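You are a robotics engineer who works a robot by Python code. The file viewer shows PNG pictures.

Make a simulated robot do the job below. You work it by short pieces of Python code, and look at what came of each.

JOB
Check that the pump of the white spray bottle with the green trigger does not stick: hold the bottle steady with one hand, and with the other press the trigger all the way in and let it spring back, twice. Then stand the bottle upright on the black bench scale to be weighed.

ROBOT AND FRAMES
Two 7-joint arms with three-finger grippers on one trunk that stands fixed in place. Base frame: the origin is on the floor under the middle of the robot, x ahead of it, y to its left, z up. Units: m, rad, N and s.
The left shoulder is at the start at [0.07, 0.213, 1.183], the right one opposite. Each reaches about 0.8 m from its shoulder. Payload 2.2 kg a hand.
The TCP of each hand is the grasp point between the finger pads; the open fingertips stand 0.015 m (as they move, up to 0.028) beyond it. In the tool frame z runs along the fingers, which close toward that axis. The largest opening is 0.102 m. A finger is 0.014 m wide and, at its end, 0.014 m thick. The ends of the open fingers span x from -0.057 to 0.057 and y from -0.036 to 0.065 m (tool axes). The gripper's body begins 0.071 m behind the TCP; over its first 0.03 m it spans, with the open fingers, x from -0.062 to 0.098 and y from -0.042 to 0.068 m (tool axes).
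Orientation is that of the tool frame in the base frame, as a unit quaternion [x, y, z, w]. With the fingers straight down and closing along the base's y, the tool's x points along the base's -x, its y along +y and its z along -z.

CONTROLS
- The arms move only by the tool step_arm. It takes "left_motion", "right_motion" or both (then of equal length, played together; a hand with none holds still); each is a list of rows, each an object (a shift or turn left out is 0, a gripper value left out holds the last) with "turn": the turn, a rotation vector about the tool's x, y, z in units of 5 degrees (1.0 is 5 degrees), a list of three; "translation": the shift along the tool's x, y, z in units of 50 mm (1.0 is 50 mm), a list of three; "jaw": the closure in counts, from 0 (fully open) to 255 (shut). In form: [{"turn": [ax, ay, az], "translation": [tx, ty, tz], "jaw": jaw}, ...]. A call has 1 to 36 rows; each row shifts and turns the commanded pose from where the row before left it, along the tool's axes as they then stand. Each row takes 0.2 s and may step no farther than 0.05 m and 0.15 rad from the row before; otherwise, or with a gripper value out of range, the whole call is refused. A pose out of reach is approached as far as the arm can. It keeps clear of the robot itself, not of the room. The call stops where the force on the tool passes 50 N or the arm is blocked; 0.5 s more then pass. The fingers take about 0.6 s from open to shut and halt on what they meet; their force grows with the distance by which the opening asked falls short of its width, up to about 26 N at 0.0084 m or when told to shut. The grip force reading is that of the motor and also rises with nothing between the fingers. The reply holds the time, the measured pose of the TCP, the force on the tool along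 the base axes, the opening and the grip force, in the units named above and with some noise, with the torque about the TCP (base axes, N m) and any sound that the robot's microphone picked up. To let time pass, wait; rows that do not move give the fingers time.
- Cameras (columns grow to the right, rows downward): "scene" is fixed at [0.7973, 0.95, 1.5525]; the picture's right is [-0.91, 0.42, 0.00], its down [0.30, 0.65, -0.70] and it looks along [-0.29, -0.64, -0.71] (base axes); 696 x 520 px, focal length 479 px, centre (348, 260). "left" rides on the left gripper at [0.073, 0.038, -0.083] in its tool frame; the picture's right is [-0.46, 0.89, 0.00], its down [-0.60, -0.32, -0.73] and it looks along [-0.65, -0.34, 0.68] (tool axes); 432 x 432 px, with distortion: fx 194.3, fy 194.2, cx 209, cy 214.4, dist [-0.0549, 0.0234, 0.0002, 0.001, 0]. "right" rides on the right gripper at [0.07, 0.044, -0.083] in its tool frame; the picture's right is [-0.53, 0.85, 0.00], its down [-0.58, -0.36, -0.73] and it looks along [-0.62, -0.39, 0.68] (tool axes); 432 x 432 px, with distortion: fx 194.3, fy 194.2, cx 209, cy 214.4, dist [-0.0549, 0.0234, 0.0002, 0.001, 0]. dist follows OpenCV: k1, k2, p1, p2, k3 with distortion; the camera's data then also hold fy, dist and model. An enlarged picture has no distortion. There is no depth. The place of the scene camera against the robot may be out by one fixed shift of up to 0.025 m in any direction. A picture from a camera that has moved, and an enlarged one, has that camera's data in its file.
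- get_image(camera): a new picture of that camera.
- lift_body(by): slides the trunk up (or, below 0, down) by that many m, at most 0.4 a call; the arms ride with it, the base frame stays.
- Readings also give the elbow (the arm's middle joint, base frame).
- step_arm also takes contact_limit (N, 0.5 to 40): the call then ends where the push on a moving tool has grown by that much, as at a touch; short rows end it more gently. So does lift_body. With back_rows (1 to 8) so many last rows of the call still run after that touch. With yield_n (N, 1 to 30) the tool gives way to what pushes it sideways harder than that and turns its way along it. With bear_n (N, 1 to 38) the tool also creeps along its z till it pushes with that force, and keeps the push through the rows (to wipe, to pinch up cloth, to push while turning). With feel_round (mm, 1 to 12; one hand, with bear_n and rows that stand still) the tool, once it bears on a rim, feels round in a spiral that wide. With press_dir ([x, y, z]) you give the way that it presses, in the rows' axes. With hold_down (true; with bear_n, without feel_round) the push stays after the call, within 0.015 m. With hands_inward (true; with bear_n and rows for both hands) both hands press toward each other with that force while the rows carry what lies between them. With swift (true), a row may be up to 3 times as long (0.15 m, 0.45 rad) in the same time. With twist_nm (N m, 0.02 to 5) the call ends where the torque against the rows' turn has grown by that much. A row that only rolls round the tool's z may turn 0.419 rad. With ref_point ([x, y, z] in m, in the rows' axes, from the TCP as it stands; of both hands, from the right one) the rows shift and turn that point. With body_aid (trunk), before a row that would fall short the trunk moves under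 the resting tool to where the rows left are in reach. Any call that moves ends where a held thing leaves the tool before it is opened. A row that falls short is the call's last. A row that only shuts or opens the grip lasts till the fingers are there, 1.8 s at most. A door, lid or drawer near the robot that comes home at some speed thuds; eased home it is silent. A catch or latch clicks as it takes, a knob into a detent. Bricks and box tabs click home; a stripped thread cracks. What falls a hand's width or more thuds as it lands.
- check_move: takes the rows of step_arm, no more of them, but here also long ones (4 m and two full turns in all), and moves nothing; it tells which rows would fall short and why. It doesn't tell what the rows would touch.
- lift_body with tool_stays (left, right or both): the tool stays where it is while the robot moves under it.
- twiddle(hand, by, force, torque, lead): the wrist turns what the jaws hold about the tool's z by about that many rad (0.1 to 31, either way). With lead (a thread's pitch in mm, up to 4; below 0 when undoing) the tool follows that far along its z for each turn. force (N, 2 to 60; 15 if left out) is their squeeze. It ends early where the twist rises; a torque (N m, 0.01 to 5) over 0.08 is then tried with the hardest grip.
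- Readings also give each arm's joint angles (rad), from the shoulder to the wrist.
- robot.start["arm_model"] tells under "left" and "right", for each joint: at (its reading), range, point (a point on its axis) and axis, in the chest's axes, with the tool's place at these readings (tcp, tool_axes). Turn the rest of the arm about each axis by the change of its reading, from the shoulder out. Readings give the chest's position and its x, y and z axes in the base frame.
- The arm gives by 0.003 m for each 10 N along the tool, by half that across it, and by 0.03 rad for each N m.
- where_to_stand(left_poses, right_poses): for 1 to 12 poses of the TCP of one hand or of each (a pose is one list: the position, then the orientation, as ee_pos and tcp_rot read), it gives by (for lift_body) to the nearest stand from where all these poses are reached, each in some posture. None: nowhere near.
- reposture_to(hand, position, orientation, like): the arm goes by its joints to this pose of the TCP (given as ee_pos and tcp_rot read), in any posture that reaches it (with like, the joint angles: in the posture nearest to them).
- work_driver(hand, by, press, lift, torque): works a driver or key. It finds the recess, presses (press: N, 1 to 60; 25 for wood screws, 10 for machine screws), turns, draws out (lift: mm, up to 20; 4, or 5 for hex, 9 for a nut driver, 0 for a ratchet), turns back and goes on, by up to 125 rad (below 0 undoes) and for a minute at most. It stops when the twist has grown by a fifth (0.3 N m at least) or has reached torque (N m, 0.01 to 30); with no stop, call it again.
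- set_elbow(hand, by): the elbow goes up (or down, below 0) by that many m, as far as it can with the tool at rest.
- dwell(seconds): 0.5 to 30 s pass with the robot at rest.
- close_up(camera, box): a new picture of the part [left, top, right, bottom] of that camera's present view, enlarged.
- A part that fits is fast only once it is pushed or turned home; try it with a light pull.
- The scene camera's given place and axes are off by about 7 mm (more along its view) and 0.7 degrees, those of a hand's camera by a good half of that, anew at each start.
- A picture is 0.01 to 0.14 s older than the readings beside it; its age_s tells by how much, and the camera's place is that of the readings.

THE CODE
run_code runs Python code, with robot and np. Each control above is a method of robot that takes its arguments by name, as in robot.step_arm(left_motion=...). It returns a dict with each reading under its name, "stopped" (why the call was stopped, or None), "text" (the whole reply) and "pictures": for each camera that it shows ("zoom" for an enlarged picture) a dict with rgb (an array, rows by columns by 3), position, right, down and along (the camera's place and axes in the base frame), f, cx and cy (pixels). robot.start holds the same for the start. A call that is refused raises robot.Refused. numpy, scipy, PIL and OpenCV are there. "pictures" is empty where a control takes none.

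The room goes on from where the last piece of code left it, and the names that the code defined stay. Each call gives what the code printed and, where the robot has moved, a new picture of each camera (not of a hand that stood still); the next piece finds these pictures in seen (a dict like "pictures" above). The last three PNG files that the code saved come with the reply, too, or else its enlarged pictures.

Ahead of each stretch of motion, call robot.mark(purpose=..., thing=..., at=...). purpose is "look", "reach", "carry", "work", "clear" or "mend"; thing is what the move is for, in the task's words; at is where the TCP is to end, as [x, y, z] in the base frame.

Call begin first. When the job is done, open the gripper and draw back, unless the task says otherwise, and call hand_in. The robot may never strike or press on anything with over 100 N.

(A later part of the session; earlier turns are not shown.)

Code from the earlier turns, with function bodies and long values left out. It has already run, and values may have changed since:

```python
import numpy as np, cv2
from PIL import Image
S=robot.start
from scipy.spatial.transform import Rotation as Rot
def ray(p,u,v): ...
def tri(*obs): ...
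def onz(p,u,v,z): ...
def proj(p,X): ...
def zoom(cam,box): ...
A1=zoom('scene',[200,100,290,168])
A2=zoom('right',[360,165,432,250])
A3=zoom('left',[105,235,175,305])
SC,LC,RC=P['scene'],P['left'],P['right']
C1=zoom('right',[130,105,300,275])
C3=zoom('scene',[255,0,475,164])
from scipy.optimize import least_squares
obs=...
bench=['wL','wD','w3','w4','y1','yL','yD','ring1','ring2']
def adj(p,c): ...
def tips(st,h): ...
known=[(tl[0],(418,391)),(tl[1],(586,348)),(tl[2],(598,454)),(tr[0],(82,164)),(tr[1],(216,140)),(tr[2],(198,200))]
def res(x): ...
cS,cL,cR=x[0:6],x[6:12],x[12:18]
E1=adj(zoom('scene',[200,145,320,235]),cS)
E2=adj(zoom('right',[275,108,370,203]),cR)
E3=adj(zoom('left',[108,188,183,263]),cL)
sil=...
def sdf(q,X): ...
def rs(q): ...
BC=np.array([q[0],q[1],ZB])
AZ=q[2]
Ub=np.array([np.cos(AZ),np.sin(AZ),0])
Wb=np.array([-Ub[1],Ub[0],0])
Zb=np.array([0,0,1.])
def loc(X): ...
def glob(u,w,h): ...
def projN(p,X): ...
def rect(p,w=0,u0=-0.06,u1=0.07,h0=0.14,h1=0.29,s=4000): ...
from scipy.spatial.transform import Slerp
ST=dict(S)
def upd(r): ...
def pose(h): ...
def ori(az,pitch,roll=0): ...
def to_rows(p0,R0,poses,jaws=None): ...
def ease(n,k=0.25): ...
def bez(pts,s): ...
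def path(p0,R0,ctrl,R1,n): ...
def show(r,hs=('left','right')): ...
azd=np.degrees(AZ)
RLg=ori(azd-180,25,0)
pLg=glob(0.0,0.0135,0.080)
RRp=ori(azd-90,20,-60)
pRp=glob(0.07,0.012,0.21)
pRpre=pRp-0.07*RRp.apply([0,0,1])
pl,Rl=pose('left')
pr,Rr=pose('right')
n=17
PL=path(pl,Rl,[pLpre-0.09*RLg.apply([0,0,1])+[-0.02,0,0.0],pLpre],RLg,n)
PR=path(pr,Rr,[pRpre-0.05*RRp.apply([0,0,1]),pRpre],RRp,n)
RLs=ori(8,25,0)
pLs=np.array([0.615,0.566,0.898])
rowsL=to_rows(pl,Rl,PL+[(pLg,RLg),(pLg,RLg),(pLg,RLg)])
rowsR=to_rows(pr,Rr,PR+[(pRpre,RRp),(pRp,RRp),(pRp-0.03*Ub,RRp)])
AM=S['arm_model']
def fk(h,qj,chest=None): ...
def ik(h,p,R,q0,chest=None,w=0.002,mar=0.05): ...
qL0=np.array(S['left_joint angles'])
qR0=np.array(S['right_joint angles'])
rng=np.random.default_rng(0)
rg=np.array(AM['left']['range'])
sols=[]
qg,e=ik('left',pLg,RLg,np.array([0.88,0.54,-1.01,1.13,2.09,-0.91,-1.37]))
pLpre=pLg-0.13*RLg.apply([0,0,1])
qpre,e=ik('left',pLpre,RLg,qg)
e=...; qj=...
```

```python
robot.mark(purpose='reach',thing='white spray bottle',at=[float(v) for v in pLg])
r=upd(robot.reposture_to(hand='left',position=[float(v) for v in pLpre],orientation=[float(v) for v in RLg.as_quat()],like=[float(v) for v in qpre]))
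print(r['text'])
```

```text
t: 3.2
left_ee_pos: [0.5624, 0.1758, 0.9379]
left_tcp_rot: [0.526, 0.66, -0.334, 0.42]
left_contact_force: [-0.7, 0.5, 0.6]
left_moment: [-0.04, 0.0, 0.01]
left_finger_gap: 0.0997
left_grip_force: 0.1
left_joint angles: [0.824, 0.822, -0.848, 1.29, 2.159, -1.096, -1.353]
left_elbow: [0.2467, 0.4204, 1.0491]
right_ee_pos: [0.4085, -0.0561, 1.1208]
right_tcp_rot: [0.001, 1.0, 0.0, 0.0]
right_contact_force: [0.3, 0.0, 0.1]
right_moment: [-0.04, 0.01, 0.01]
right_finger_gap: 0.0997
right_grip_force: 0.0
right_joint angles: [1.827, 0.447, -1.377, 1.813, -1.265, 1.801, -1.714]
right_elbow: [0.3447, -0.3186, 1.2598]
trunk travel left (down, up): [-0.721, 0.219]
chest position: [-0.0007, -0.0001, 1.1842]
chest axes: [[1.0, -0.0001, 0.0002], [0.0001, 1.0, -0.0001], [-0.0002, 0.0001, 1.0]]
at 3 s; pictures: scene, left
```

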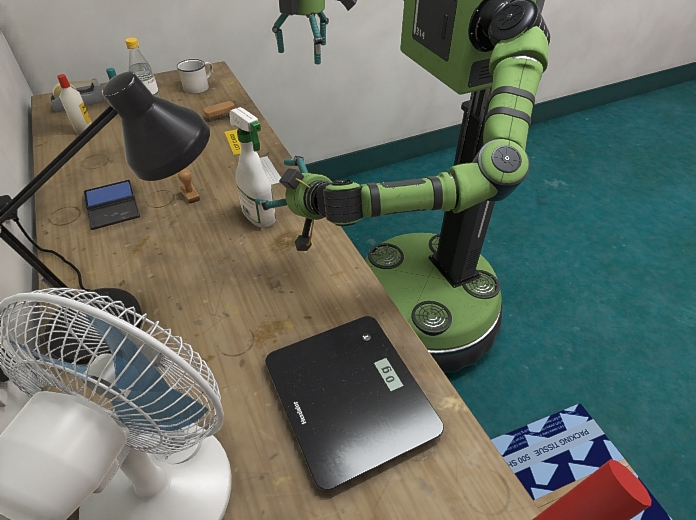

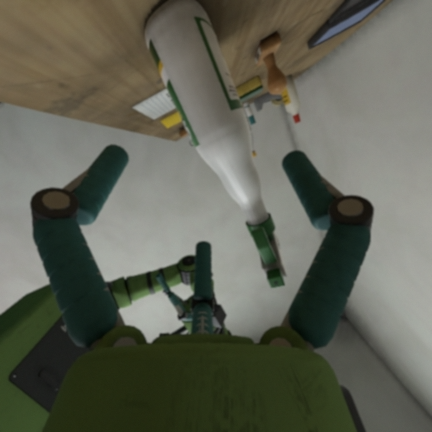

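```python
R0={'left':Rot.from_quat(S['left_tcp_rot']),'right':Rot.from_quat(S['right_tcp_rot'])}
def cadj(p,cam):
    if cam=='scene':return adj(p,cS)
    c=cL if cam=='left' else cR;D=pose(cam)[1]*R0[cam].inv()
    return adj(p,np.r_[D.apply(c[:3]),D.apply(c[3:])])
F1r=zoom('left',[100,0,300,200]);F2r=zoom('left',[185,155,325,295]);RLpre=pose('left')[1]
F1=cadj(F1r,'left');F2=cadj(F2r,'left')
F0=cadj(zoom('left',[70,0,370,300]),'left')
def rectw(p,u=0,w0=-0.06,w1=0.06,h0=-0.03,h1=0.32,s=2500):
    W,H=np.meshgrid(np.arange(w0,w1,1/s),np.arange(h1,h0,-1/s))
    X=BC+u*Ub+W[...,None]*Wb+H[...,None]*Zb
    uv=projN(p,X).astype(np.float32)
    im=cv2.remap(np.ascontiguousarray(p['rgb']),uv[...,0],uv[...,1],cv2.INTER_LINEAR)
    im=np.clip(im*1.35,0,255).astype(np.uint8);ov=im.copy()
    for w in np.arange(np.ceil(w0*100),w1*100):
        c=int(round((w/100-w0)*s));cv2.line(ov,(c,0),(c,im.shape[0]),(255,0,0) if w==0 else (90,90,255),1);cv2.putText(im,str(int(w)),(c+2,10),0,0.35,(255,255,0))
    for h in np.arange(np.ceil(h0*100),h1*100):
        r=int(round((h1-h/100)*s));cv2.line(ov,(0,r),(im.shape[1],r),(90,90,255),1);cv2.putText(im,str(int(h)),(2,r-2),0,0.35,(255,255,0))
    return cv2.addWeighted(im,0.7,ov,0.3,0)
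print(loc(F0['position']))
Image.fromarray(F1['rgb']).resize((864,864),Image.BICUBIC).save('f1.png');Image.fromarray(F2['rgb']).resize((864,864),Image.BICUBIC).save('f2.png')
Image.fromarray(rectw(F0)).save('r2.png')
```

```text
[ 0.2268 -0.0258  0.101 ]
at 3 s; pictures: f1.png, f2.png, r2.png
```

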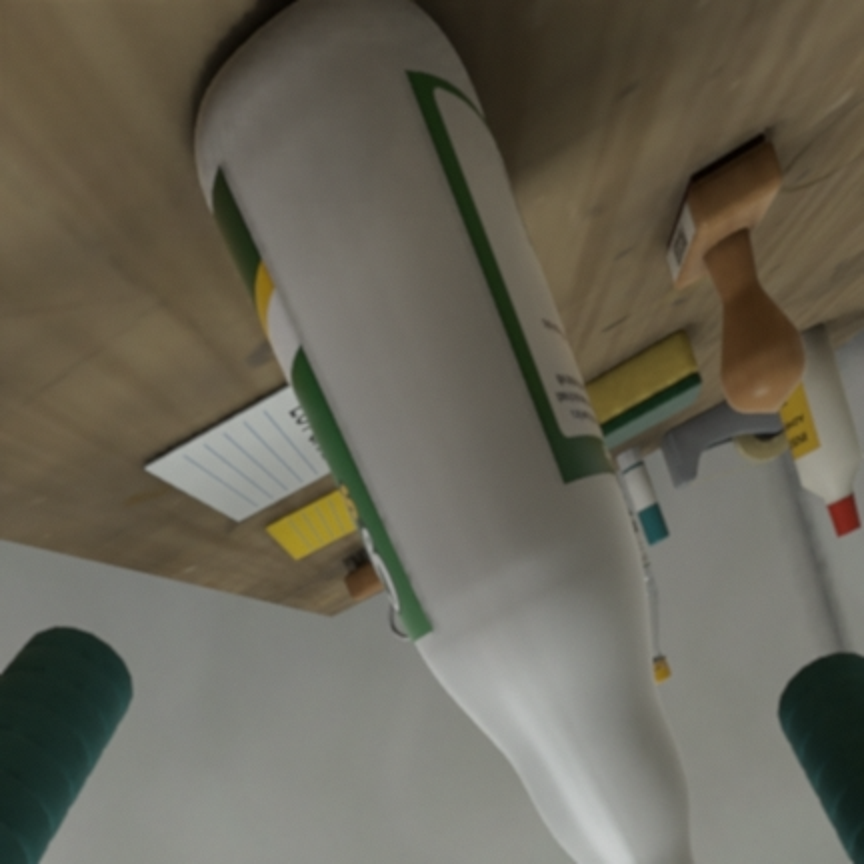

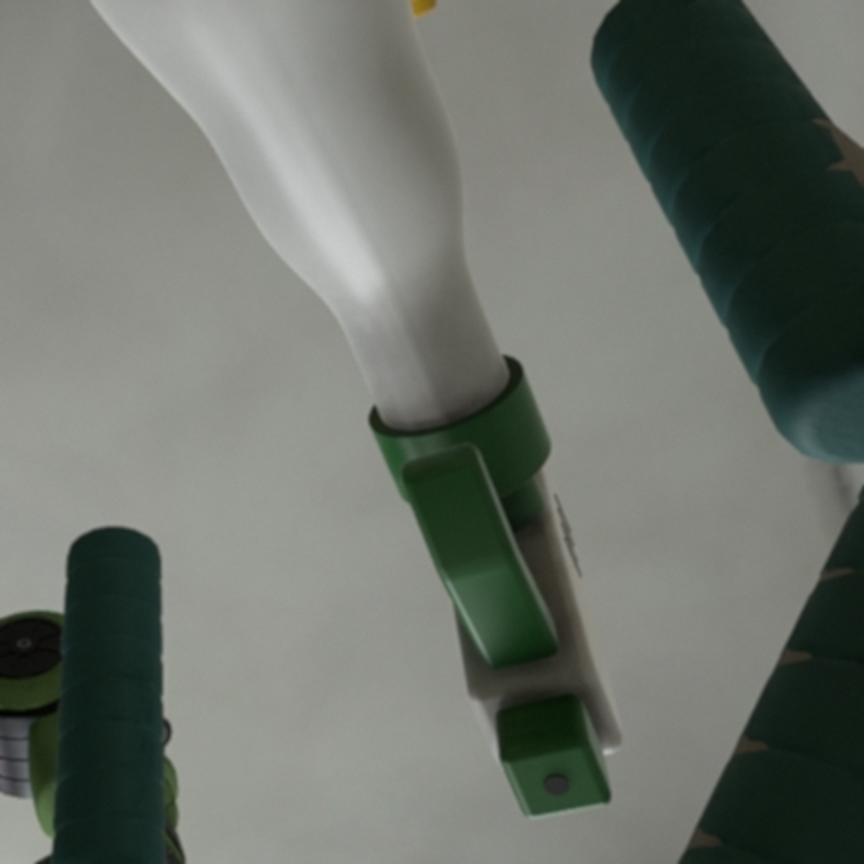

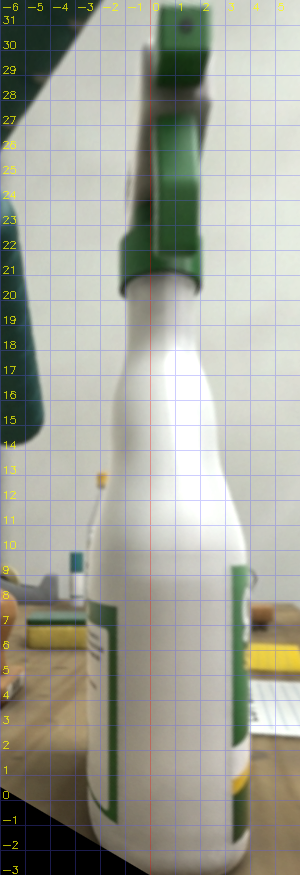

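```python
G1r=zoom('left',[55,135,150,230]);G2r=zoom('left',[265,140,360,235]);G3r=zoom('left',[165,232,240,307])
Image.fromarray(np.hstack([G1r['rgb'],G2r['rgb'],G3r['rgb']])).save('g.png')
G4=cadj(zoom('scene',[220,140,380,260]),'scene')
Image.fromarray(G4['rgb']).save('g4.png')
```

```text
at 3 s; pictures: g.png, g4.png
```

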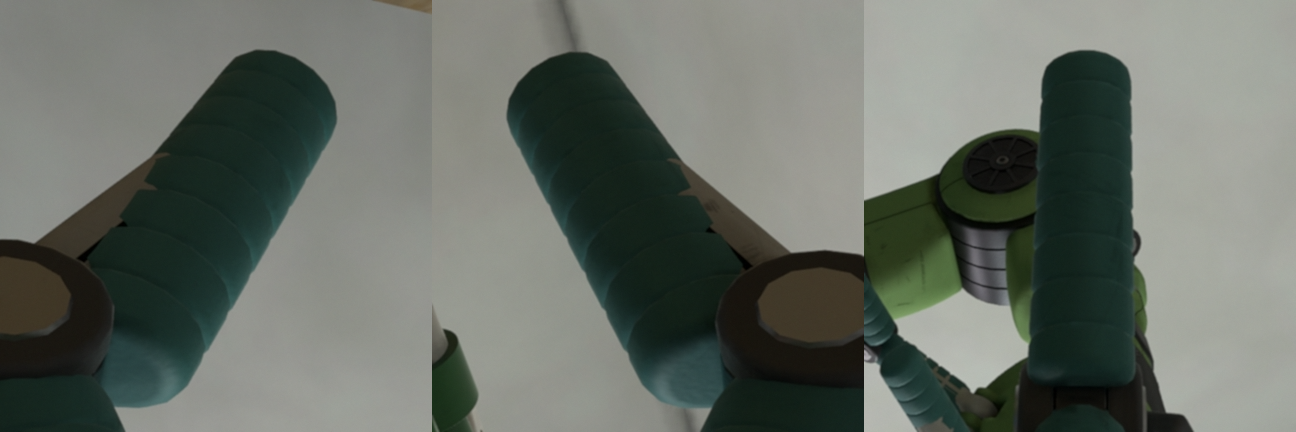

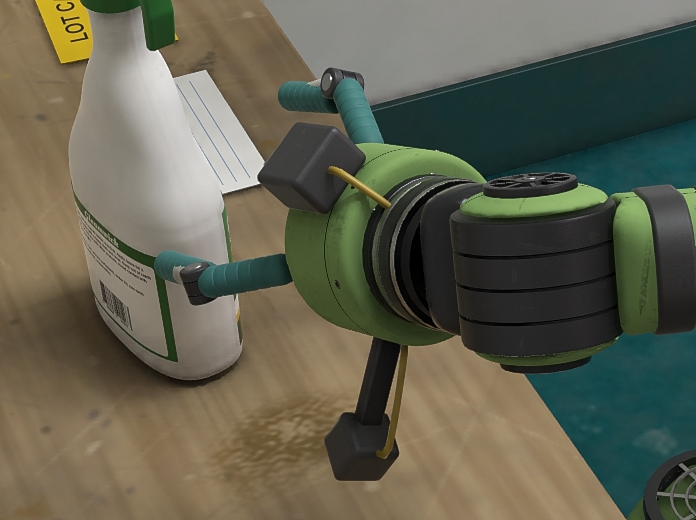

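```python
G4r=zoom('scene',[220,140,380,260]);ST1=dict(ST)
def tadj(p,c,R):return adj(p,np.r_[R.apply(c[:3]),R.apply(c[3:])])
I3=Rot.identity();Rk={'s':I3,'l':R0['left'],'r':R0['right']}
obs2={n:[(k,p,u,v,Rk[k]) for k,p,u,v in l] for n,l in obs.items()}
for n,p,u,v in [('w3',F1r,147,468),('w4',F1r,237,521),('y1',F1r,267,530),('stamp',F1r,762,362),('nozzle',F2r,557,783)]:obs2[n].append(('l',p,u/2,v/2,RLpre))
obs2['y4']=[('r',C1,26,197,Rk['r']),('l',F1r,297/2,559/2,RLpre)]
obs2['tip']=[('s',A1,441,388,I3),('l',A3,271,114,Rk['l']),('r',A2,168,72,Rk['r']),('l',F2r,220,228,RLpre)]
obs2['lab1']=[('s',E1,331,316,I3),('l',F1r,566/2,484/2,RLpre)]
obs2['lab2']=[('s',E1,353,454,I3),('l',F1r,406/2,70/2,RLpre)]
obs2['lab3']=[('l',E3,263,170,Rk['l']),('r',E2,329,129,Rk['r']),('l',F1r,433/2,630/2,RLpre)]
obs2['lab4']=[('l',E3,294,46,Rk['l']),('r',E2,232,41,Rk['r']),('l',F1r,220/2,164/2,RLpre)]
def unadj(p,raw):
    q_=dict(p)
    for k in('position','right','down','along'):q_[k]=raw[k]
    return q_
rawE={id(E1):unadj(E1,SC),id(E2):unadj(E2,A2),id(E3):unadj(E3,A3)}
obs2={n:[(k,rawE.get(id(p),p),u,v,R) for k,p,u,v,R in l] for n,l in obs2.items()}
bench2=bench+['y4'];names2=list(obs2)
fs=[(330,G1r,[(225,69),(185,116),(160,147),(332,135),(290,209),(250,277),(212,343),(262,50),(300,59),(325,82),(336,110)]),
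(90,G2r,[(u-432,v) for u,v in[(612,67),(645,110),(675,151),(510,134),(550,206),(590,279),(625,345),(580,52),(545,61),(520,82),(507,110)]]),
(210,G3r,[(u-864,v) for u,v in[(1042,85),(1037,180),(1033,280),(1029,350),(1131,85),(1133,180),(1134,280),(1135,350),(1060,56),(1086,50),(1112,55)]])]
pL1=np.array(ST1['left_ee_pos']);t1=tips(ST1,'left')
TT=np.linspace(0.04,0.2,1600)
def res2(x):
    c={'s':x[0:6],'l':x[6:12],'r':x[12:18]};zb=x[18];r0,zt,tilt,rad=x[19:23];X=x[23:].reshape(-1,3);r=[]
    for n,Xi in zip(names2,X):
        for k,p,u,v,R in obs2[n]:
            f0=479 if k=='s' else 194
            r+=list((proj(tadj(p,c[k],R),Xi)-[u,v])/p['f']*f0/0.4)
        if n in bench2:r.append((Xi[2]-zb)/0.0005)
    for Xk,uv in known:r+=list((proj(adj(C3,c['s']),Xk)-uv)/C3['f']*479/1.0)
    for Xk,uv in [(t1[0],(291,96)),(t1[2],(167,265))]:r+=list((proj(adj(G4r,c['s']),Xk)-uv)/G4r['f']*479/0.6)
    for a,p,l in fs:
        pp=tadj(p,c['l'],RLpre);e=np.array([np.cos(np.radians(a)),np.sin(np.radians(a))])
        for uv in l:
            o,d=ray(pp,*uv);o=RLpre.inv().apply(o-pL1);d=RLpre.inv().apply(d);Y=o+TT[:,None]*d
            rr=np.linalg.norm(Y[:,:2]-(r0+tilt*(Y[:,2:]-zt))*e,axis=1)-(rad-0.001);zz=Y[:,2]-(zt-0.001)
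            sd_=np.hypot(np.maximum(rr,0),np.maximum(zz,0))+np.minimum(np.maximum(rr,zz),0)-0.001
            r.append(sd_.min()/0.0004)
    r+=[(r0-0.0575)/0.001,(zt-0.015)/0.001,tilt/0.05,(rad-0.007)/0.001]
    r+=list(c['s'][:3]/0.015)+list(c['s'][3:]/0.01)
    for k in 'lr':r+=list(c[k][:3]/0.003)+list(c[k][3:]/0.006)
    return np.array(r)
X0=np.array([tri(*[o[1:4] for o in obs2[n]])[0] for n in names2])
sol=least_squares(res2,np.r_[cS,np.zeros(12),0.8027,0.0575,0.015,0,0.007,X0.ravel()],loss='soft_l1',max_nfev=25)
x2=sol.x;print(sol.cost,len(sol.fun));print(x2[:18].reshape(3,6),x2[18:23])
sd=np.sqrt(np.diag(np.linalg.inv(sol.jac.T@sol.jac)));print(sd[:23])
for n,Xi,s_ in zip(names2,x2[23:].reshape(-1,3),sd[23:].reshape(-1,3)):print(n,Xi,s_,loc(Xi))
```

```text
101.45281190572305 231
[[-0.0082  0.0002 -0.0054  0.0017 -0.0063 -0.0129]
 [ 0.0051  0.007  -0.0003  0.0006 -0.0047  0.0043]
 [ 0.0077  0.0009 -0.0047  0.0031 -0.0033  0.0062]] [ 0.7995  0.0602  0.017  -0.0042  0.0071]
[0.0042 0.003  0.003  0.0022 0.0028 0.0035 0.0011 0.0006 0.0012 0.0022
 0.0024 0.0019 0.0018 0.0019 0.0019 0.0039 0.0036 0.0039 0.0014 0.0007
 0.0015 0.0123 0.0001]
wL [ 0.5798 -0.0406  0.7995] [0.0011 0.002  0.0014] [-0.0965  0.0445 -0.0031]
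wD [ 0.579  -0.1694  0.7995] [0.0012 0.0027 0.0014] [-0.2218  0.0741 -0.0031]
w3 [ 0.5026 -0.0398  0.7995] [0.001  0.0019 0.0013] [-0.0783  0.1196 -0.0032]
w4 [ 0.5019 -0.1685  0.7996] [0.0013 0.0026 0.0014] [-0.2037  0.1491 -0.0031]
y1 [ 0.507  -0.2094  0.7997] [0.0013 0.0029 0.0015] [-0.2447  0.1533 -0.0029]
yL [ 0.5849 -0.2167  0.7994] [0.0017 0.0032 0.0015] [-0.2692  0.0789 -0.0033]
yD [ 0.5766 -0.3466  0.7994] [0.0019 0.0042 0.0015] [-0.394   0.1161 -0.0032]
ring1 [ 1.0258 -0.1389  0.7993] [0.0026 0.0035 0.0015] [-0.2921 -0.3682 -0.0034]
ring2 [ 0.8079 -0.1073  0.7994] [0.0018 0.0029 0.0014] [-0.2125 -0.1628 -0.0033]
ink1 [ 0.9711 -0.199   0.8091] [0.0028 0.0042 0.0024] [-0.3383 -0.3014  0.0065]
ink2 [ 0.97   -0.1355  0.8114] [0.0025 0.0036 0.0026] [-0.2762 -0.3145  0.0087]
ink3 [ 0.8668 -0.1956  0.8113] [0.0027 0.0036 0.0021] [-0.3117 -0.2005  0.0087]
ink4 [ 0.8668 -0.1331  0.8117] [0.002  0.0036 0.0023] [-0.2508 -0.2145  0.009 ]
stamp [ 0.7343 -0.0871  0.858 ] [0.0014 0.0029 0.0014] [-0.1763 -0.0956  0.0553]
nozzle [0.589  0.1198 1.0592] [0.0006 0.001  0.0009] [ 0.0578 -0.0003  0.2565]
ridgeF [0.5936 0.1024 1.0716] [0.0009 0.0011 0.0009] [ 0.0399 -0.0009  0.2689]
ridgeB [0.6119 0.0284 1.0642] [0.008  0.0141 0.0053] [-0.0363 -0.0022  0.2615]
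d1 [0.5263 0.5522 0.8121] [0.0013 0.0015 0.0026] [ 0.4933 -0.0359  0.0094]
d2 [0.5273 0.6129 0.8109] [0.0014 0.0017 0.0028] [ 0.5522 -0.0505  0.0082]
d3 [0.5516 0.6125 0.8125] [0.0014 0.0017 0.0027] [ 0.5465 -0.074   0.0099]
d4 [0.5507 0.5515 0.814 ] [0.0013 0.0015 0.0026] [ 0.4871 -0.0596  0.0113]
T [0.5394 0.4973 0.8148] [0.0012 0.0014 0.0025] [ 0.4369 -0.0364  0.0122]
logo [0.7043 0.5827 0.8138] [0.002  0.0018 0.0026] [ 0.4832 -0.2162  0.0111]
y4 [ 0.4963 -0.3351  0.7999] [0.0016 0.0039 0.0015] [-0.3648  0.1918 -0.0028]
tip [0.5932 0.1029 0.9993] [0.0007 0.0011 0.0009] [ 0.0404 -0.0006  0.1967]
lab1 [0.6139 0.0987 0.8827] [0.0028 0.0164 0.002 ] [ 0.0317 -0.0199  0.0801]
lab2 [0.6187 0.0699 0.7932] [0.0135 0.0801 0.0395] [ 0.0025 -0.0181 -0.0095]
lab3 [0.5761 0.1061 0.8974] [0.0006 0.0013 0.0009] [0.0474 0.0154 0.0947]
lab4 [0.5757 0.1065 0.8096] [0.0009 0.0015 0.0016] [0.0479 0.0156 0.0069]
at 3 s; pictures: 032_zoom.png
```

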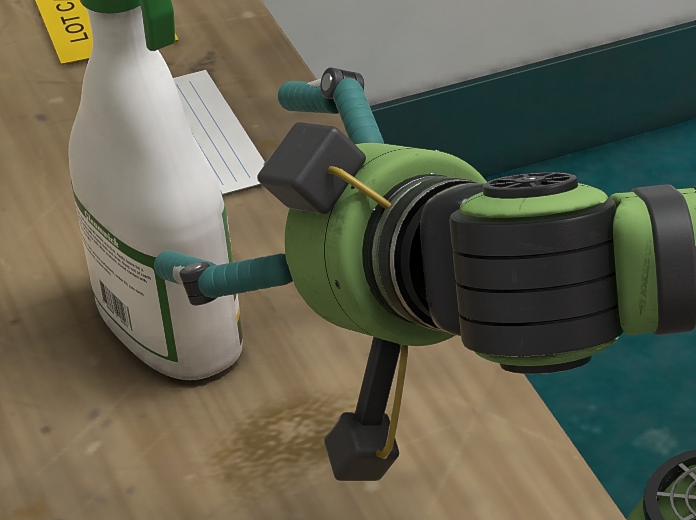

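```python
sol=least_squares(res2,x2,x_scale='jac',max_nfev=40)
x2=sol.x;print(sol.cost,sol.status);print(x2[:18].reshape(3,6),x2[18:23])
r=sol.fun;i=0
for n in names2:
    m=2*len(obs2[n])+(n in bench2);print(n,r[i:i+m].round(1));i+=m
print('tips',r[i:i+16].round(1));i+=16
print('fing',r[i:i+33].round(1));i+=33
print(r[i:].round(1))
for n,Xi in zip(names2,x2[23:].reshape(-1,3)):
    if n[0] in 'wnrtld':print(n,Xi,loc(Xi))
print(RLpre.inv().apply(F1r['position']-pL1),R0['left'].inv().apply(LC['position']-np.array(S['left_ee_pos'])))
```

```text
32.16100183239517 3
[[-0.0051 -0.0093 -0.0108  0.0046  0.0022 -0.0162]
 [ 0.0024  0.0052 -0.0005 -0.0029 -0.0018  0.0033]
 [ 0.0038  0.0023 -0.0038 -0.0014  0.002  -0.0006]] [ 0.8025  0.0579  0.0139 -0.0272  0.0069]
wL [-0.  -0.2  0.1  0.2 -0.1  0.1 -0. ]
wD [ 0.2  0.1 -0.3  0.1  0.1 -0.  -0.1]
w3 [ 0.1  0.6 -0.1 -0.2 -0.5 -0.1  0.1]
w4 [-0.3 -0.8 -0.   0.2  0.8  0.   0. ]
y1 [-0.4 -0.3 -0.3 -0.1 -0.4 -1.2  0.8]
yL [-0.   0.2  0.2  0.   0.1  0.  -0. ]
yD [-0.3  0.3  0.2  0.7  0.1]
ring1 [ 0.8  0.3  0.1 -0.8  0.3  0.3 -0.5]
ring2 [ 0.7  1.7  0.8 -0.4 -0.6]
ink1 [-0.1 -0.7 -0.3 -0.8  0.7 -0.6]
ink2 [-0.2  0.8  0.4  0.6 -0.2  0.3]
ink3 [ 0.3 -1.5 -0.7 -0.8]
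ink4 [-0.4 -0.2  0.2 -0.   0.7  0.5]
stamp [-0.8 -0.5  0.1  1.   0.6  0.7]
nozzle [ 0.   0.2 -0.5 -0.1  0.2  0.1]
ridgeF [-1.3 -0.3 -0.4  1.2  0.1 -1.3]
ridgeB [ 0.   0.3 -0.1  0.2]
d1 [ 0.  0. -0.  0.]
d2 [ 0.4  0.1 -0.1  0.3]
d3 [-0. -0.  0. -0.]
d4 [ 0.2  0.1 -0.1  0.2]
T [-0.3 -0.1  0.1 -0.3]
logo [-0.3 -0.1  0.2 -0.4]
y4 [-0.   0.1 -0.3 -0.4  0.2]
tip [ 0.1  1.6  0.4 -1.1  0.4  2.5 -1.3  0.3]
lab1 [-0.1  0.1 -0.   0. ]
lab2 [ 0.  -0.1  0.  -0. ]
lab3 [-0.6 -0.3 -0.  -0.6  0.5 -0. ]
lab4 [ 0.1  0.2 -0.2 -0.5  0.2 -0. ]
tips [ 1.1 -0.  -0.1  0.3  0.  -1.1  0.7 -0.4 -0.6 -0.4 -0.2 -0.9 -0.6  0.5
  0.9 -0.6]
fing [-0.   0.1 -0.  -0.1  0.2  0.1  0.2  0.1  0.5  0.  -0.5 -0.2 -0.  -0.1
  0.6  0.1 -0.3 -0.3 -0.  -0.2 -0.4 -0.2  0.2  0.3  0.   0.2 -0.2  0.1
 -0.  -0.  -0.2 -0.  -0.1]
[ 0.4 -1.1 -0.5 -0.1 -0.3 -0.6 -0.7  0.5  0.2 -1.6  0.8  1.7 -0.2 -0.5
 -0.3  0.6  1.3  0.8 -1.3 -0.2  0.3 -0.1]
wL [ 0.5785 -0.0353  0.8025] [-0.091   0.0447 -0.0002]
wD [ 0.5778 -0.1623  0.8025] [-0.2145  0.0737 -0.0002]
w3 [ 0.5028 -0.0353  0.8026] [-0.074   0.1184 -0.0001]
w4 [ 0.5019 -0.1619  0.8025] [-0.1973  0.1476 -0.0002]
ring1 [ 1.0147 -0.1282  0.8023] [-0.2791 -0.3598 -0.0004]
ring2 [ 0.8004 -0.0984  0.8022] [-0.2021 -0.1575 -0.0005]
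nozzle [0.5879 0.1213 1.0584] [0.0595 0.0004 0.2557]
ridgeF [0.5926 0.105  1.0714] [ 0.0426 -0.0005  0.2687]
ridgeB [0.6067 0.0411 1.0676] [-0.0228  0.      0.2649]
d1 [0.5252 0.5506 0.8169] [ 0.492  -0.0345  0.0142]
d2 [0.5263 0.6106 0.8158] [ 0.5503 -0.049   0.0132]
d3 [0.5503 0.6103 0.8174] [ 0.5446 -0.0723  0.0147]
d4 [0.5494 0.5499 0.8187] [ 0.4859 -0.0579  0.016 ]
logo [0.7012 0.5808 0.8185] [ 0.4821 -0.2128  0.0158]
tip [0.5918 0.1061 0.9991] [0.0439 0.0001 0.1964]
lab1 [0.6103 0.1141 0.8866] [ 0.0475 -0.0197  0.0839]
lab2 [0.6104 0.1134 0.8173] [ 0.0468 -0.0197  0.0146]
lab3 [0.5752 0.1092 0.8994] [0.0507 0.0155 0.0967]
lab4 [0.5752 0.1097 0.8131] [0.0511 0.0154 0.0104]
[ 0.0731  0.0374 -0.0834] [ 0.0718  0.0377 -0.0825]
at 3 s; pictures: none, as the robot has not moved
```

```python
cS,tL,tR=x2[0:6],x2[6:12],x2[12:18];ZB=x2[18]
def cadj(p,cam):
    if cam=='scene':return adj(p,cS)
    return tadj(p,tL if cam=='left' else tR,pose(cam)[1])
e1,e2,e3=adj(rawE[id(E1)],cS),tadj(rawE[id(E2)],tR,Rk['r']),tadj(rawE[id(E3)],tL,Rk['l'])
aA1,aA2,aA3=adj(A1,cS),tadj(A2,tR,Rk['r']),tadj(A3,tL,Rk['l'])
F1,F2=cadj(F1r,'left'),cadj(F2r,'left')
sil2=[(e1,sil[0][1]),(e2,sil[1][1]),(e3,sil[2][1]),(aA1,sil[3][1]),(aA3,sil[4][1]),
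(F1,[(u/2,v/2) for u,v in[(260,28),(215,80),(196,145),(211,210),(257,305),(293,385),(350,505),(412,638),(440,685),(480,732),(512,765),(545,820),(455,48),(488,122),(540,265),(590,400),(615,475),(637,560),(648,640),(660,705),(685,785)]]),
(F2,[(u/2,v/2) for u,v in[(200,128),(265,235),(300,277),(338,322),(374,400),(425,55),(455,145),(462,210),(468,265),(500,350)]])]
rays=[ray(p,*uv) for p,l in sil2 for uv in l]
HK=np.array([0,0.006,0.085,0.1,0.112,0.125,0.138,0.16,0.182,0.3])
def prof(q):
    a=np.r_[q[4]-0.003,q[4],q[4],q[5:10],q[16],q[16]];b=np.r_[q[10]-0.003,q[10],q[10],q[11:16],q[16],q[16]];return a,b
def sdf(q,X):
    cx,cy,az,n=q[:4];a,b=prof(q)
    u=np.array([np.cos(az),np.sin(az)]);w=np.array([-u[1],u[0]])
    d=X[:,:2]-[cx,cy];U=d@u;W=d@w;h=X[:,2]-ZB
    A=np.interp(h,HK,a);B=np.interp(h,HK,b);N=np.interp(h,[0.1,0.18],[n,2])
    rho=(np.abs(U/A)**N+np.abs(W/B)**N)**(1/N)+1e-9;r=np.hypot(U,W)
    return np.maximum(r*(1-1/rho),-h)
q0=np.array([0.6017,0.064,AZ,2.4,0.055,0.054,0.05,0.042,0.035,0.026,0.031,0.031,0.029,0.025,0.021,0.0195,0.0135])
s3=least_squares(lambda q:np.r_[rs(q),(q-q0)[4:]/0.01],q0,x_scale='jac',max_nfev=30)
q=s3.x;print(q,np.degrees(q[2]),np.std(s3.fun))
BC=np.array([q[0],q[1],ZB]);AZ=q[2];Ub=np.array([np.cos(AZ),np.sin(AZ),0]);Wb=np.array([-Ub[1],Ub[0],0])
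for n,Xi in zip(names2,x2[23:].reshape(-1,3)):
    if n in('nozzle','ridgeF','ridgeB','tip'):print(n,loc(Xi))
F0=cadj(zoom('left',[70,0,370,300]),'left')
Image.fromarray(rectw(F0)).save('r2.png')
```

```text
[0.6009 0.0653 1.792  2.5787 0.0521 0.0521 0.0484 0.0421 0.0366 0.0223
 0.03   0.0282 0.0268 0.0226 0.0202 0.0196 0.0133] 102.6733107662856 0.7140745363498275
nozzle [0.0575 0.0004 0.2559]
ridgeF [ 0.0405 -0.0006  0.2688]
ridgeB [-0.0249 -0.0004  0.2651]
tip [ 0.0418 -0.      0.1966]
at 3 s; pictures: r2.png
```

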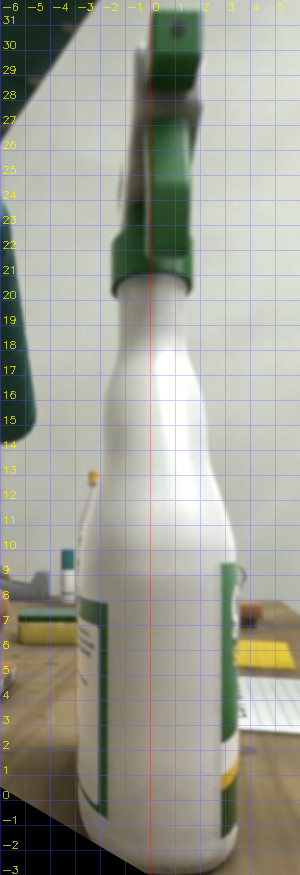

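```python
azd=np.degrees(AZ)
RLg=ori(azd-180,25,-1.5)
pLg=glob(0.008,0.0135,0.073)
RRp=ori(azd-90,20,-60)
pRp=glob(0.068,0.012,0.21)
pRpre=pRp-0.055*RRp.apply([0,0,1])
pl,Rl=pose('left');pr,Rr=pose('right');n=16
PL=path(pl,Rl,[pLg-0.05*RLg.apply([0,0,1])+0.001*Wb,pLg],RLg,n)
PR=path(pr,Rr,[pRpre-0.06*RRp.apply([0,0,1]),pRpre],RRp,n)
rowsL=to_rows(pl,Rl,PL);rowsR=to_rows(pr,Rr,PR,np.clip(np.linspace(30,380,n),0,255))
ck=robot.check_move(left_motion=rowsL,right_motion=rowsR)['text'];print(ck)
if 'short' not in ck:
    robot.mark(purpose='reach',thing='white spray bottle',at=[float(v) for v in pLg])
    r=upd(robot.step_arm(left_motion=rowsL,right_motion=rowsR));print(r['text'])
    print(loc(pose('left')[0]),loc(pose('right')[0]))
```

```text
every row is in reach
t: 6.9
left_ee_pos: [0.5855, 0.0693, 0.8753]
left_tcp_rot: [0.518, 0.665, -0.344, 0.414]
left_contact_force: [0.3, 1.1, -0.4]
left_moment: [-0.02, 0.01, -0.03]
left_finger_gap: 0.0997
left_grip_force: 0.3
left_joint angles: [0.836, 0.531, -0.942, 1.101, 2.058, -0.96, -1.37]
left_elbow: [0.2824, 0.3459, 1.0136]
right_ee_pos: [0.5256, 0.119, 1.0317]
right_tcp_rot: [-0.486, 0.66, -0.23, 0.525]
right_contact_force: [0.6, -0.3, 0.4]
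right_moment: [0.03, -0.04, 0.0]
right_finger_gap: 0.0003
right_grip_force: 25.7
right_joint angles: [1.89, -0.113, -2.115, 1.852, -2.653, 1.381, -2.014]
right_elbow: [0.3591, -0.1551, 1.2628]
left joints allow a turn about the tool's z of: [1.571, -4.712]
right joints allow a turn about the tool's z of: [5.236, -1.047]
trunk travel left (down, up): [-0.721, 0.219]
chest position: [-0.0005, -0.0002, 1.184]
chest axes: [[1.0, 0.0, 0.0], [0.0, 1.0, 0.0], [0.0, 0.0, 1.0]]
[0.0073 0.0141 0.0728] [0.0689 0.0617 0.2292]
at 7 s; pictures: scene, right, left
```

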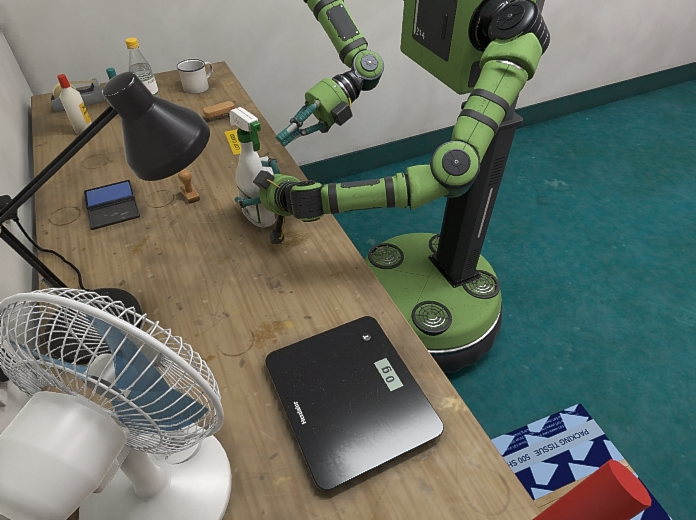

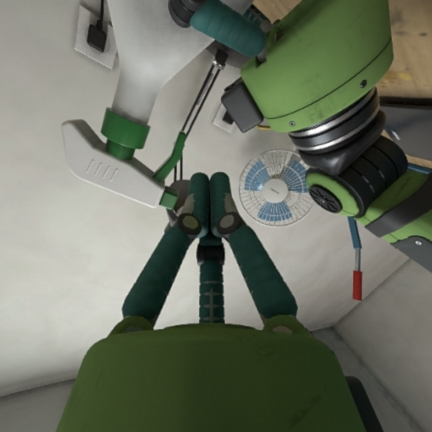

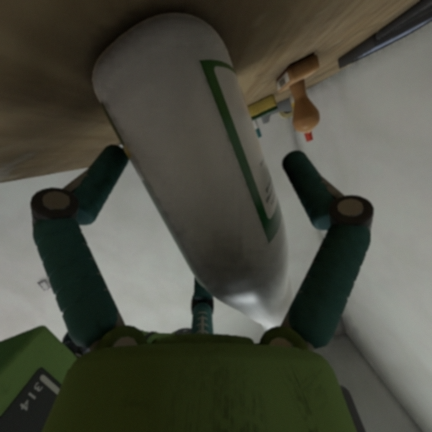

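```python
H0=cadj(zoom('left',[60,0,380,320]),'left')
Hs0=cadj(zoom('scene',[190,95,350,255]),'scene')
Hr0=cadj(zoom('right',[50,50,250,250]),'right')
print(loc(H0['position']),loc(Hr0['position']))
Image.fromarray(rectw(H0,0.008,-0.07,0.07,-0.03,0.16,4000)).save('r2.png')
Image.fromarray(rect(Hr0,0.006,-0.06,0.1,0.13,0.29,5000)).save('r1.png')
Image.fromarray(Hs0['rgb']).save('s.png')
```

```text
[ 0.1142 -0.0274  0.0371] [0.029  0.1699 0.1871]
at 7 s; pictures: r2.png, r1.png, s.png
```

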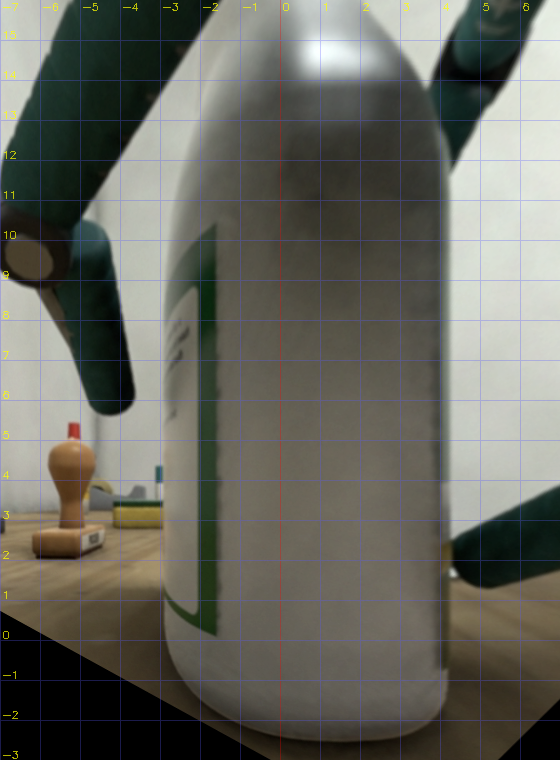

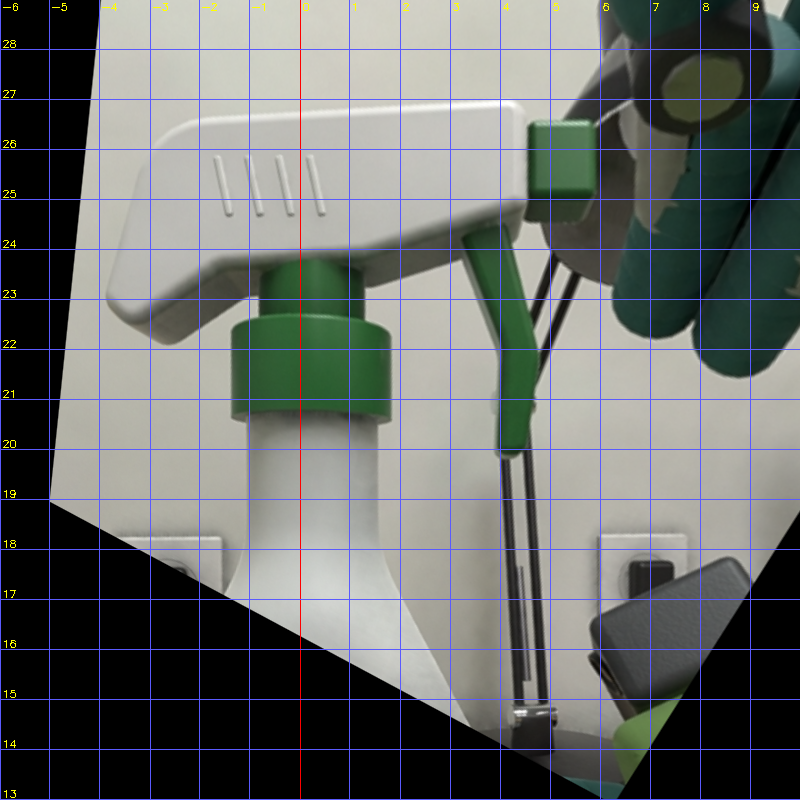

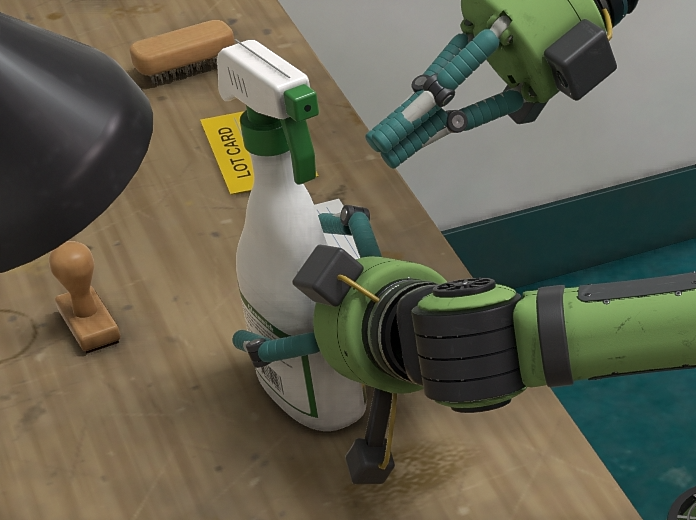

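```python
pl,Rl=pose('left');tgt=pl-0.0023*Wb
robot.mark(purpose='reach',thing='white spray bottle',at=[float(v) for v in tgt])
r=upd(robot.step_arm(left_motion=to_rows(pl,Rl,[(pl-0.0013*Wb,Rl)]+[(tgt,Rl)]*5,[20,38,52,75,255,255])));show(r)
print(loc(pose('left')[0]))
Hr1=cadj(zoom('right',[50,50,250,250]),'right')
Hs1=cadj(zoom('scene',[190,95,350,255]),'scene')
Image.fromarray(rect(Hr1,0.006,-0.06,0.1,0.13,0.29,5000)).save('r1.png')
Image.fromarray(np.hstack([Hs1['rgb'],np.clip(np.abs(Hs1['rgb'].astype(int)-Hs0['rgb'])*3,0,255).astype(np.uint8)])).save('s.png')
```

```text
t 8.9 stopped None
left ee_pos=[0.588, 0.0694, 0.8752] tcp_rot=[0.518, 0.664, -0.343, 0.417] contact_force=[0.5, -0.3, 0.2] moment=[0.03, -0.02, -0.01] finger_gap=0.0762 grip_force=25.6 elbow=[0.2837, 0.344, 1.0134]
right ee_pos=[0.5255, 0.1191, 1.0319] tcp_rot=[-0.486, 0.66, -0.23, 0.525] contact_force=[-1.0, 0.2, -0.1] moment=[-0.02, 0.02, 0.03] finger_gap=0.0003 grip_force=26.2 elbow=[0.3591, -0.1551, 1.2628]
[0.0069 0.0117 0.0727]
at 9 s; pictures: scene, left, r1.png, s.png
```

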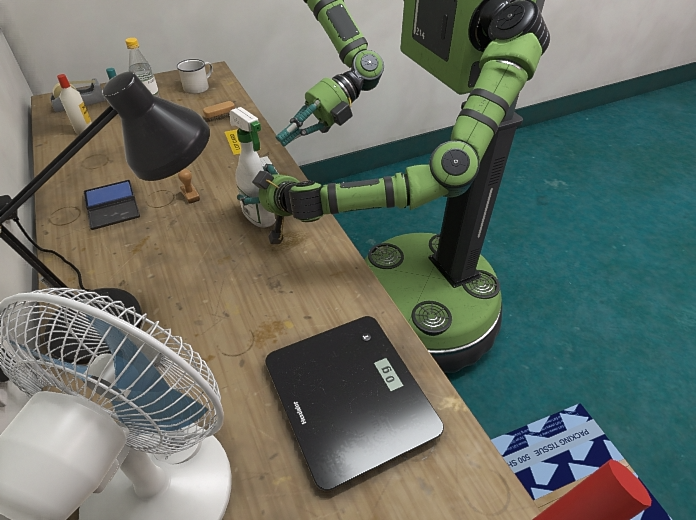

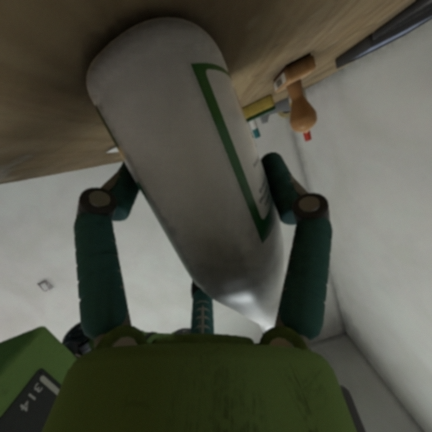

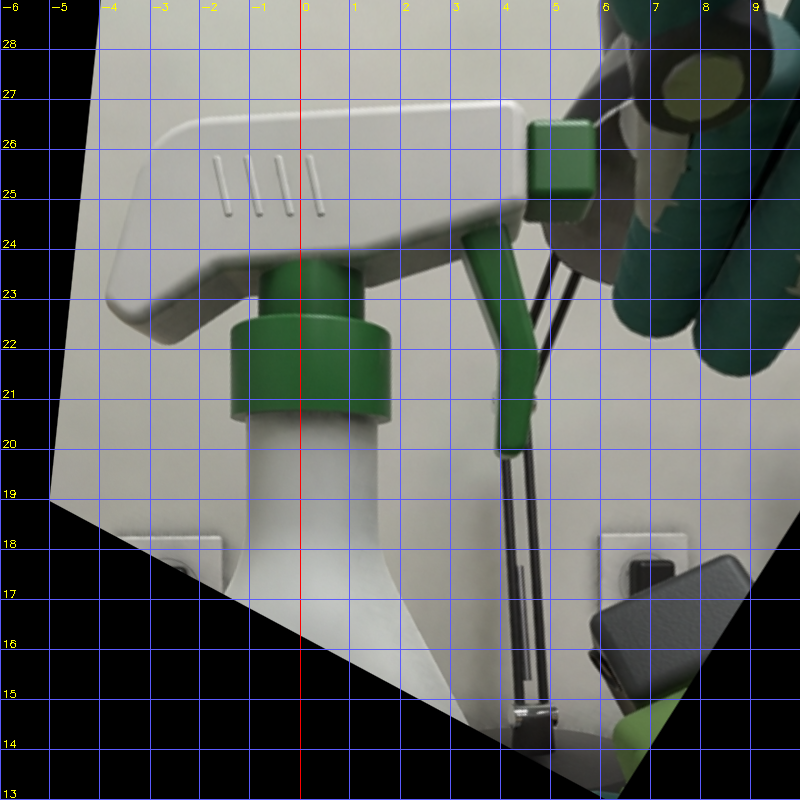

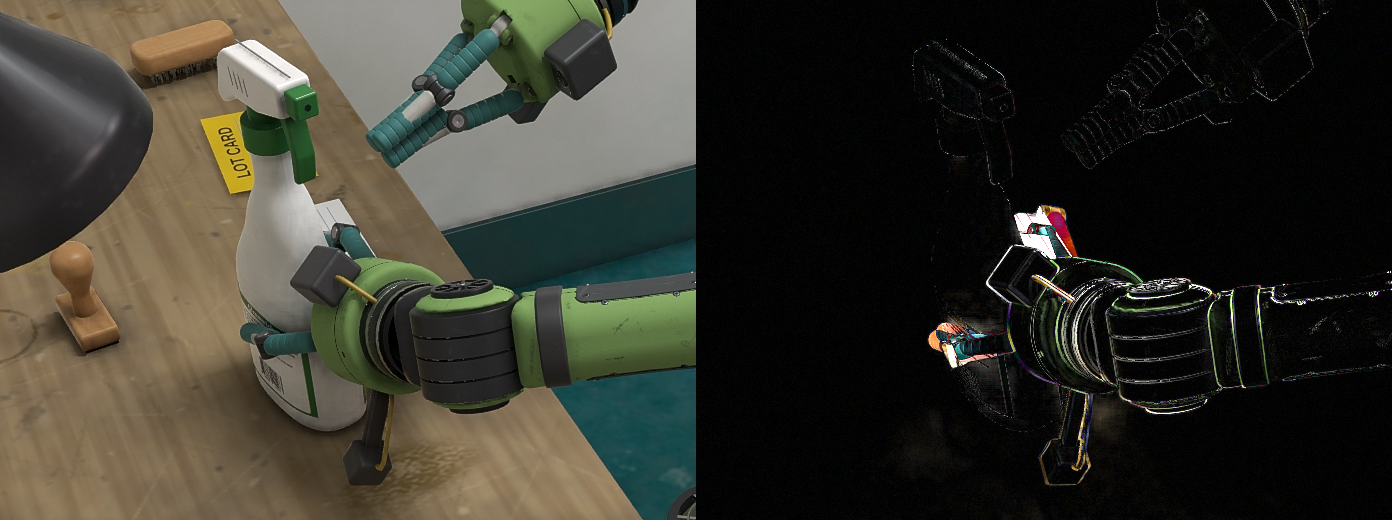

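```python
pRp=glob(0.066,0.012,0.211)
pr,Rr=pose('right')
robot.mark(purpose='reach',thing='green trigger',at=[float(v) for v in pRp])
r=upd(robot.step_arm(right_motion=to_rows(pr,Rr,path(pr,Rr,[pRp],RRp,5))));show(r);print(loc(pose('right')[0]))
def side(name=None):
    p=cadj(zoom('right',[0,20,260,280]),'right');im=rect(p,0.006,-0.04,0.08,0.165,0.28,5000)
    if name:Image.fromarray(im).save(name)
    return im
I0=side('r1.png')
Image.fromarray(zoom('scene',[215,100,315,175])['rgb']).save('s.png')
```

```text
t 10.4 stopped None
left ee_pos=[0.588, 0.0694, 0.8753] tcp_rot=[0.519, 0.664, -0.343, 0.415] contact_force=[0.3, 1.2, -0.4] moment=[-0.01, 0.01, -0.03] finger_gap=0.0762 grip_force=25.4 elbow=[0.2826, 0.3467, 1.0162]
right ee_pos=[0.5738, 0.1258, 1.0117] tcp_rot=[-0.486, 0.66, -0.23, 0.525] contact_force=[-0.1, 0.2, -0.3] moment=[0.01, 0.03, -0.04] finger_gap=0.0003 grip_force=25.4 elbow=[0.3598, -0.1485, 1.2429]
[0.065  0.0132 0.2092]
at 10 s; pictures: scene, right, r1.png, s.png
```

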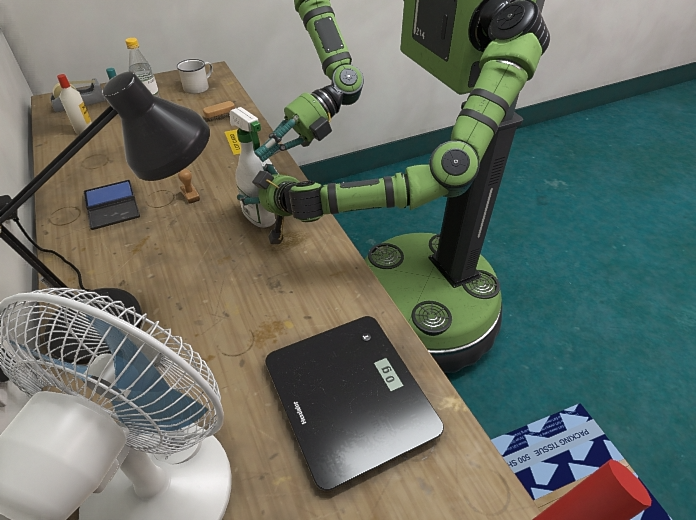

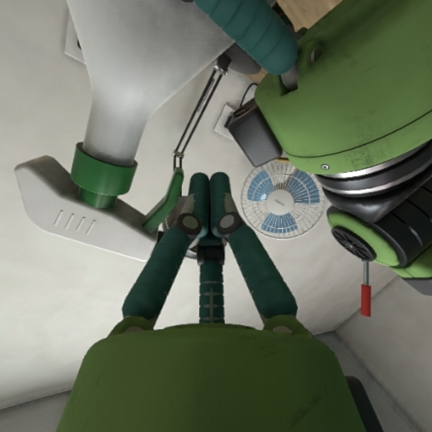

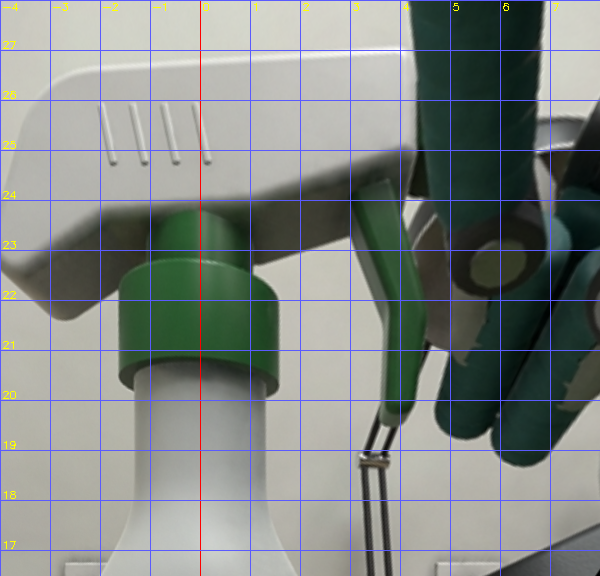

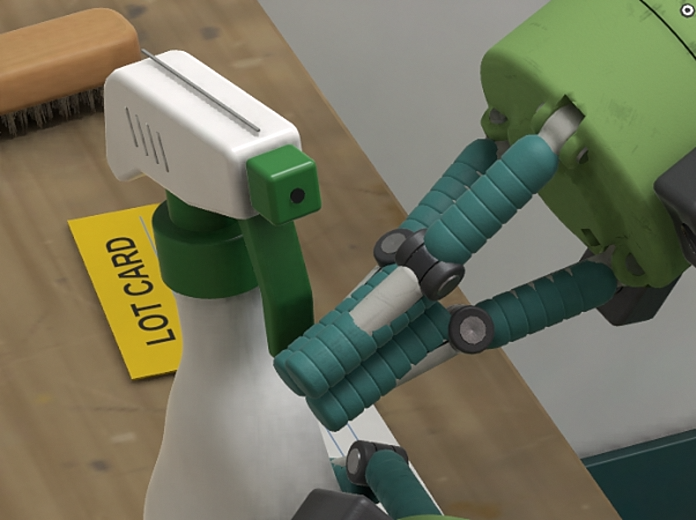

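```python
pr,Rr=pose('right');pR0=pr.copy()
def line(h,d,n):
    p,R=pose(h);return to_rows(p,R,[(p+np.array(d)*(i+1)/n,R) for i in range(n)])
def locv(v):v=np.array(v);return np.array([v@Ub,v@Wb,v[2]])
def rep(r):
    print('t',r['t'],r['stopped'],'| R',loc(pose('right')[0]),'F',locv(ST['right_contact_force']).round(1),'| L',loc(pose('left')[0]),'F',locv(ST['left_contact_force']).round(1),'M',locv(ST['left_moment']).round(2),ST['left_finger_gap'],[l for l in r['text'].split('\n') if 'sound' in l.lower() or 'heard' in l.lower()])
d=-0.028*Ub+0.0025*Zb
robot.mark(purpose='work',thing='green trigger',at=[float(v) for v in pr+d])
r=upd(robot.step_arm(right_motion=line('right',d,10),contact_limit=10));rep(r);print(r['text'])
I1=side('r1.png')
Image.fromarray(zoom('scene',[215,100,315,175])['rgb']).save('s.png')
```

```text
t 12.8 None | R [0.0406 0.0146 0.2124] F [ 9.6 -0.4 -0.8] | L [0.0038 0.011  0.0744] F [-7.8  0.8  3.3] M [-0.21 -0.79  0.01] 0.0762 ['heard: click']
t: 12.8
left_ee_pos: [0.5893, 0.0666, 0.8769]
left_tcp_rot: [0.524, 0.666, -0.335, 0.411]
left_contact_force: [0.9, -7.8, 3.3]
left_moment: [0.82, -0.03, 0.01]
left_finger_gap: 0.0762
left_grip_force: 25.7
left_joint angles: [0.853, 0.527, -0.956, 1.107, 2.033, -0.949, -1.349]
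left_elbow: [0.2861, 0.3444, 1.018]
right_ee_pos: [0.5778, 0.1017, 1.0149]
right_tcp_rot: [-0.489, 0.659, -0.225, 0.526]
right_contact_force: [-1.7, 9.5, -0.8]
right_moment: [-0.01, -0.01, 0.03]
right_finger_gap: 0.0003
right_grip_force: 26.0
right_joint angles: [1.848, -0.063, -2.187, 1.709, -2.724, 1.204, -2.037]
right_elbow: [0.364, -0.1687, 1.248]
right joints allow a turn about the tool's z of: [5.236, -1.222]
trunk travel left (down, up): [-0.721, 0.219]
chest position: [-0.0008, -0.0002, 1.184]
chest axes: [[1.0, 0.0, 0.0003], [0.0, 1.0, 0.0], [-0.0003, 0.0, 1.0]]
heard: click
at 13 s; pictures: scene, right, left, r1.png, s.png
```

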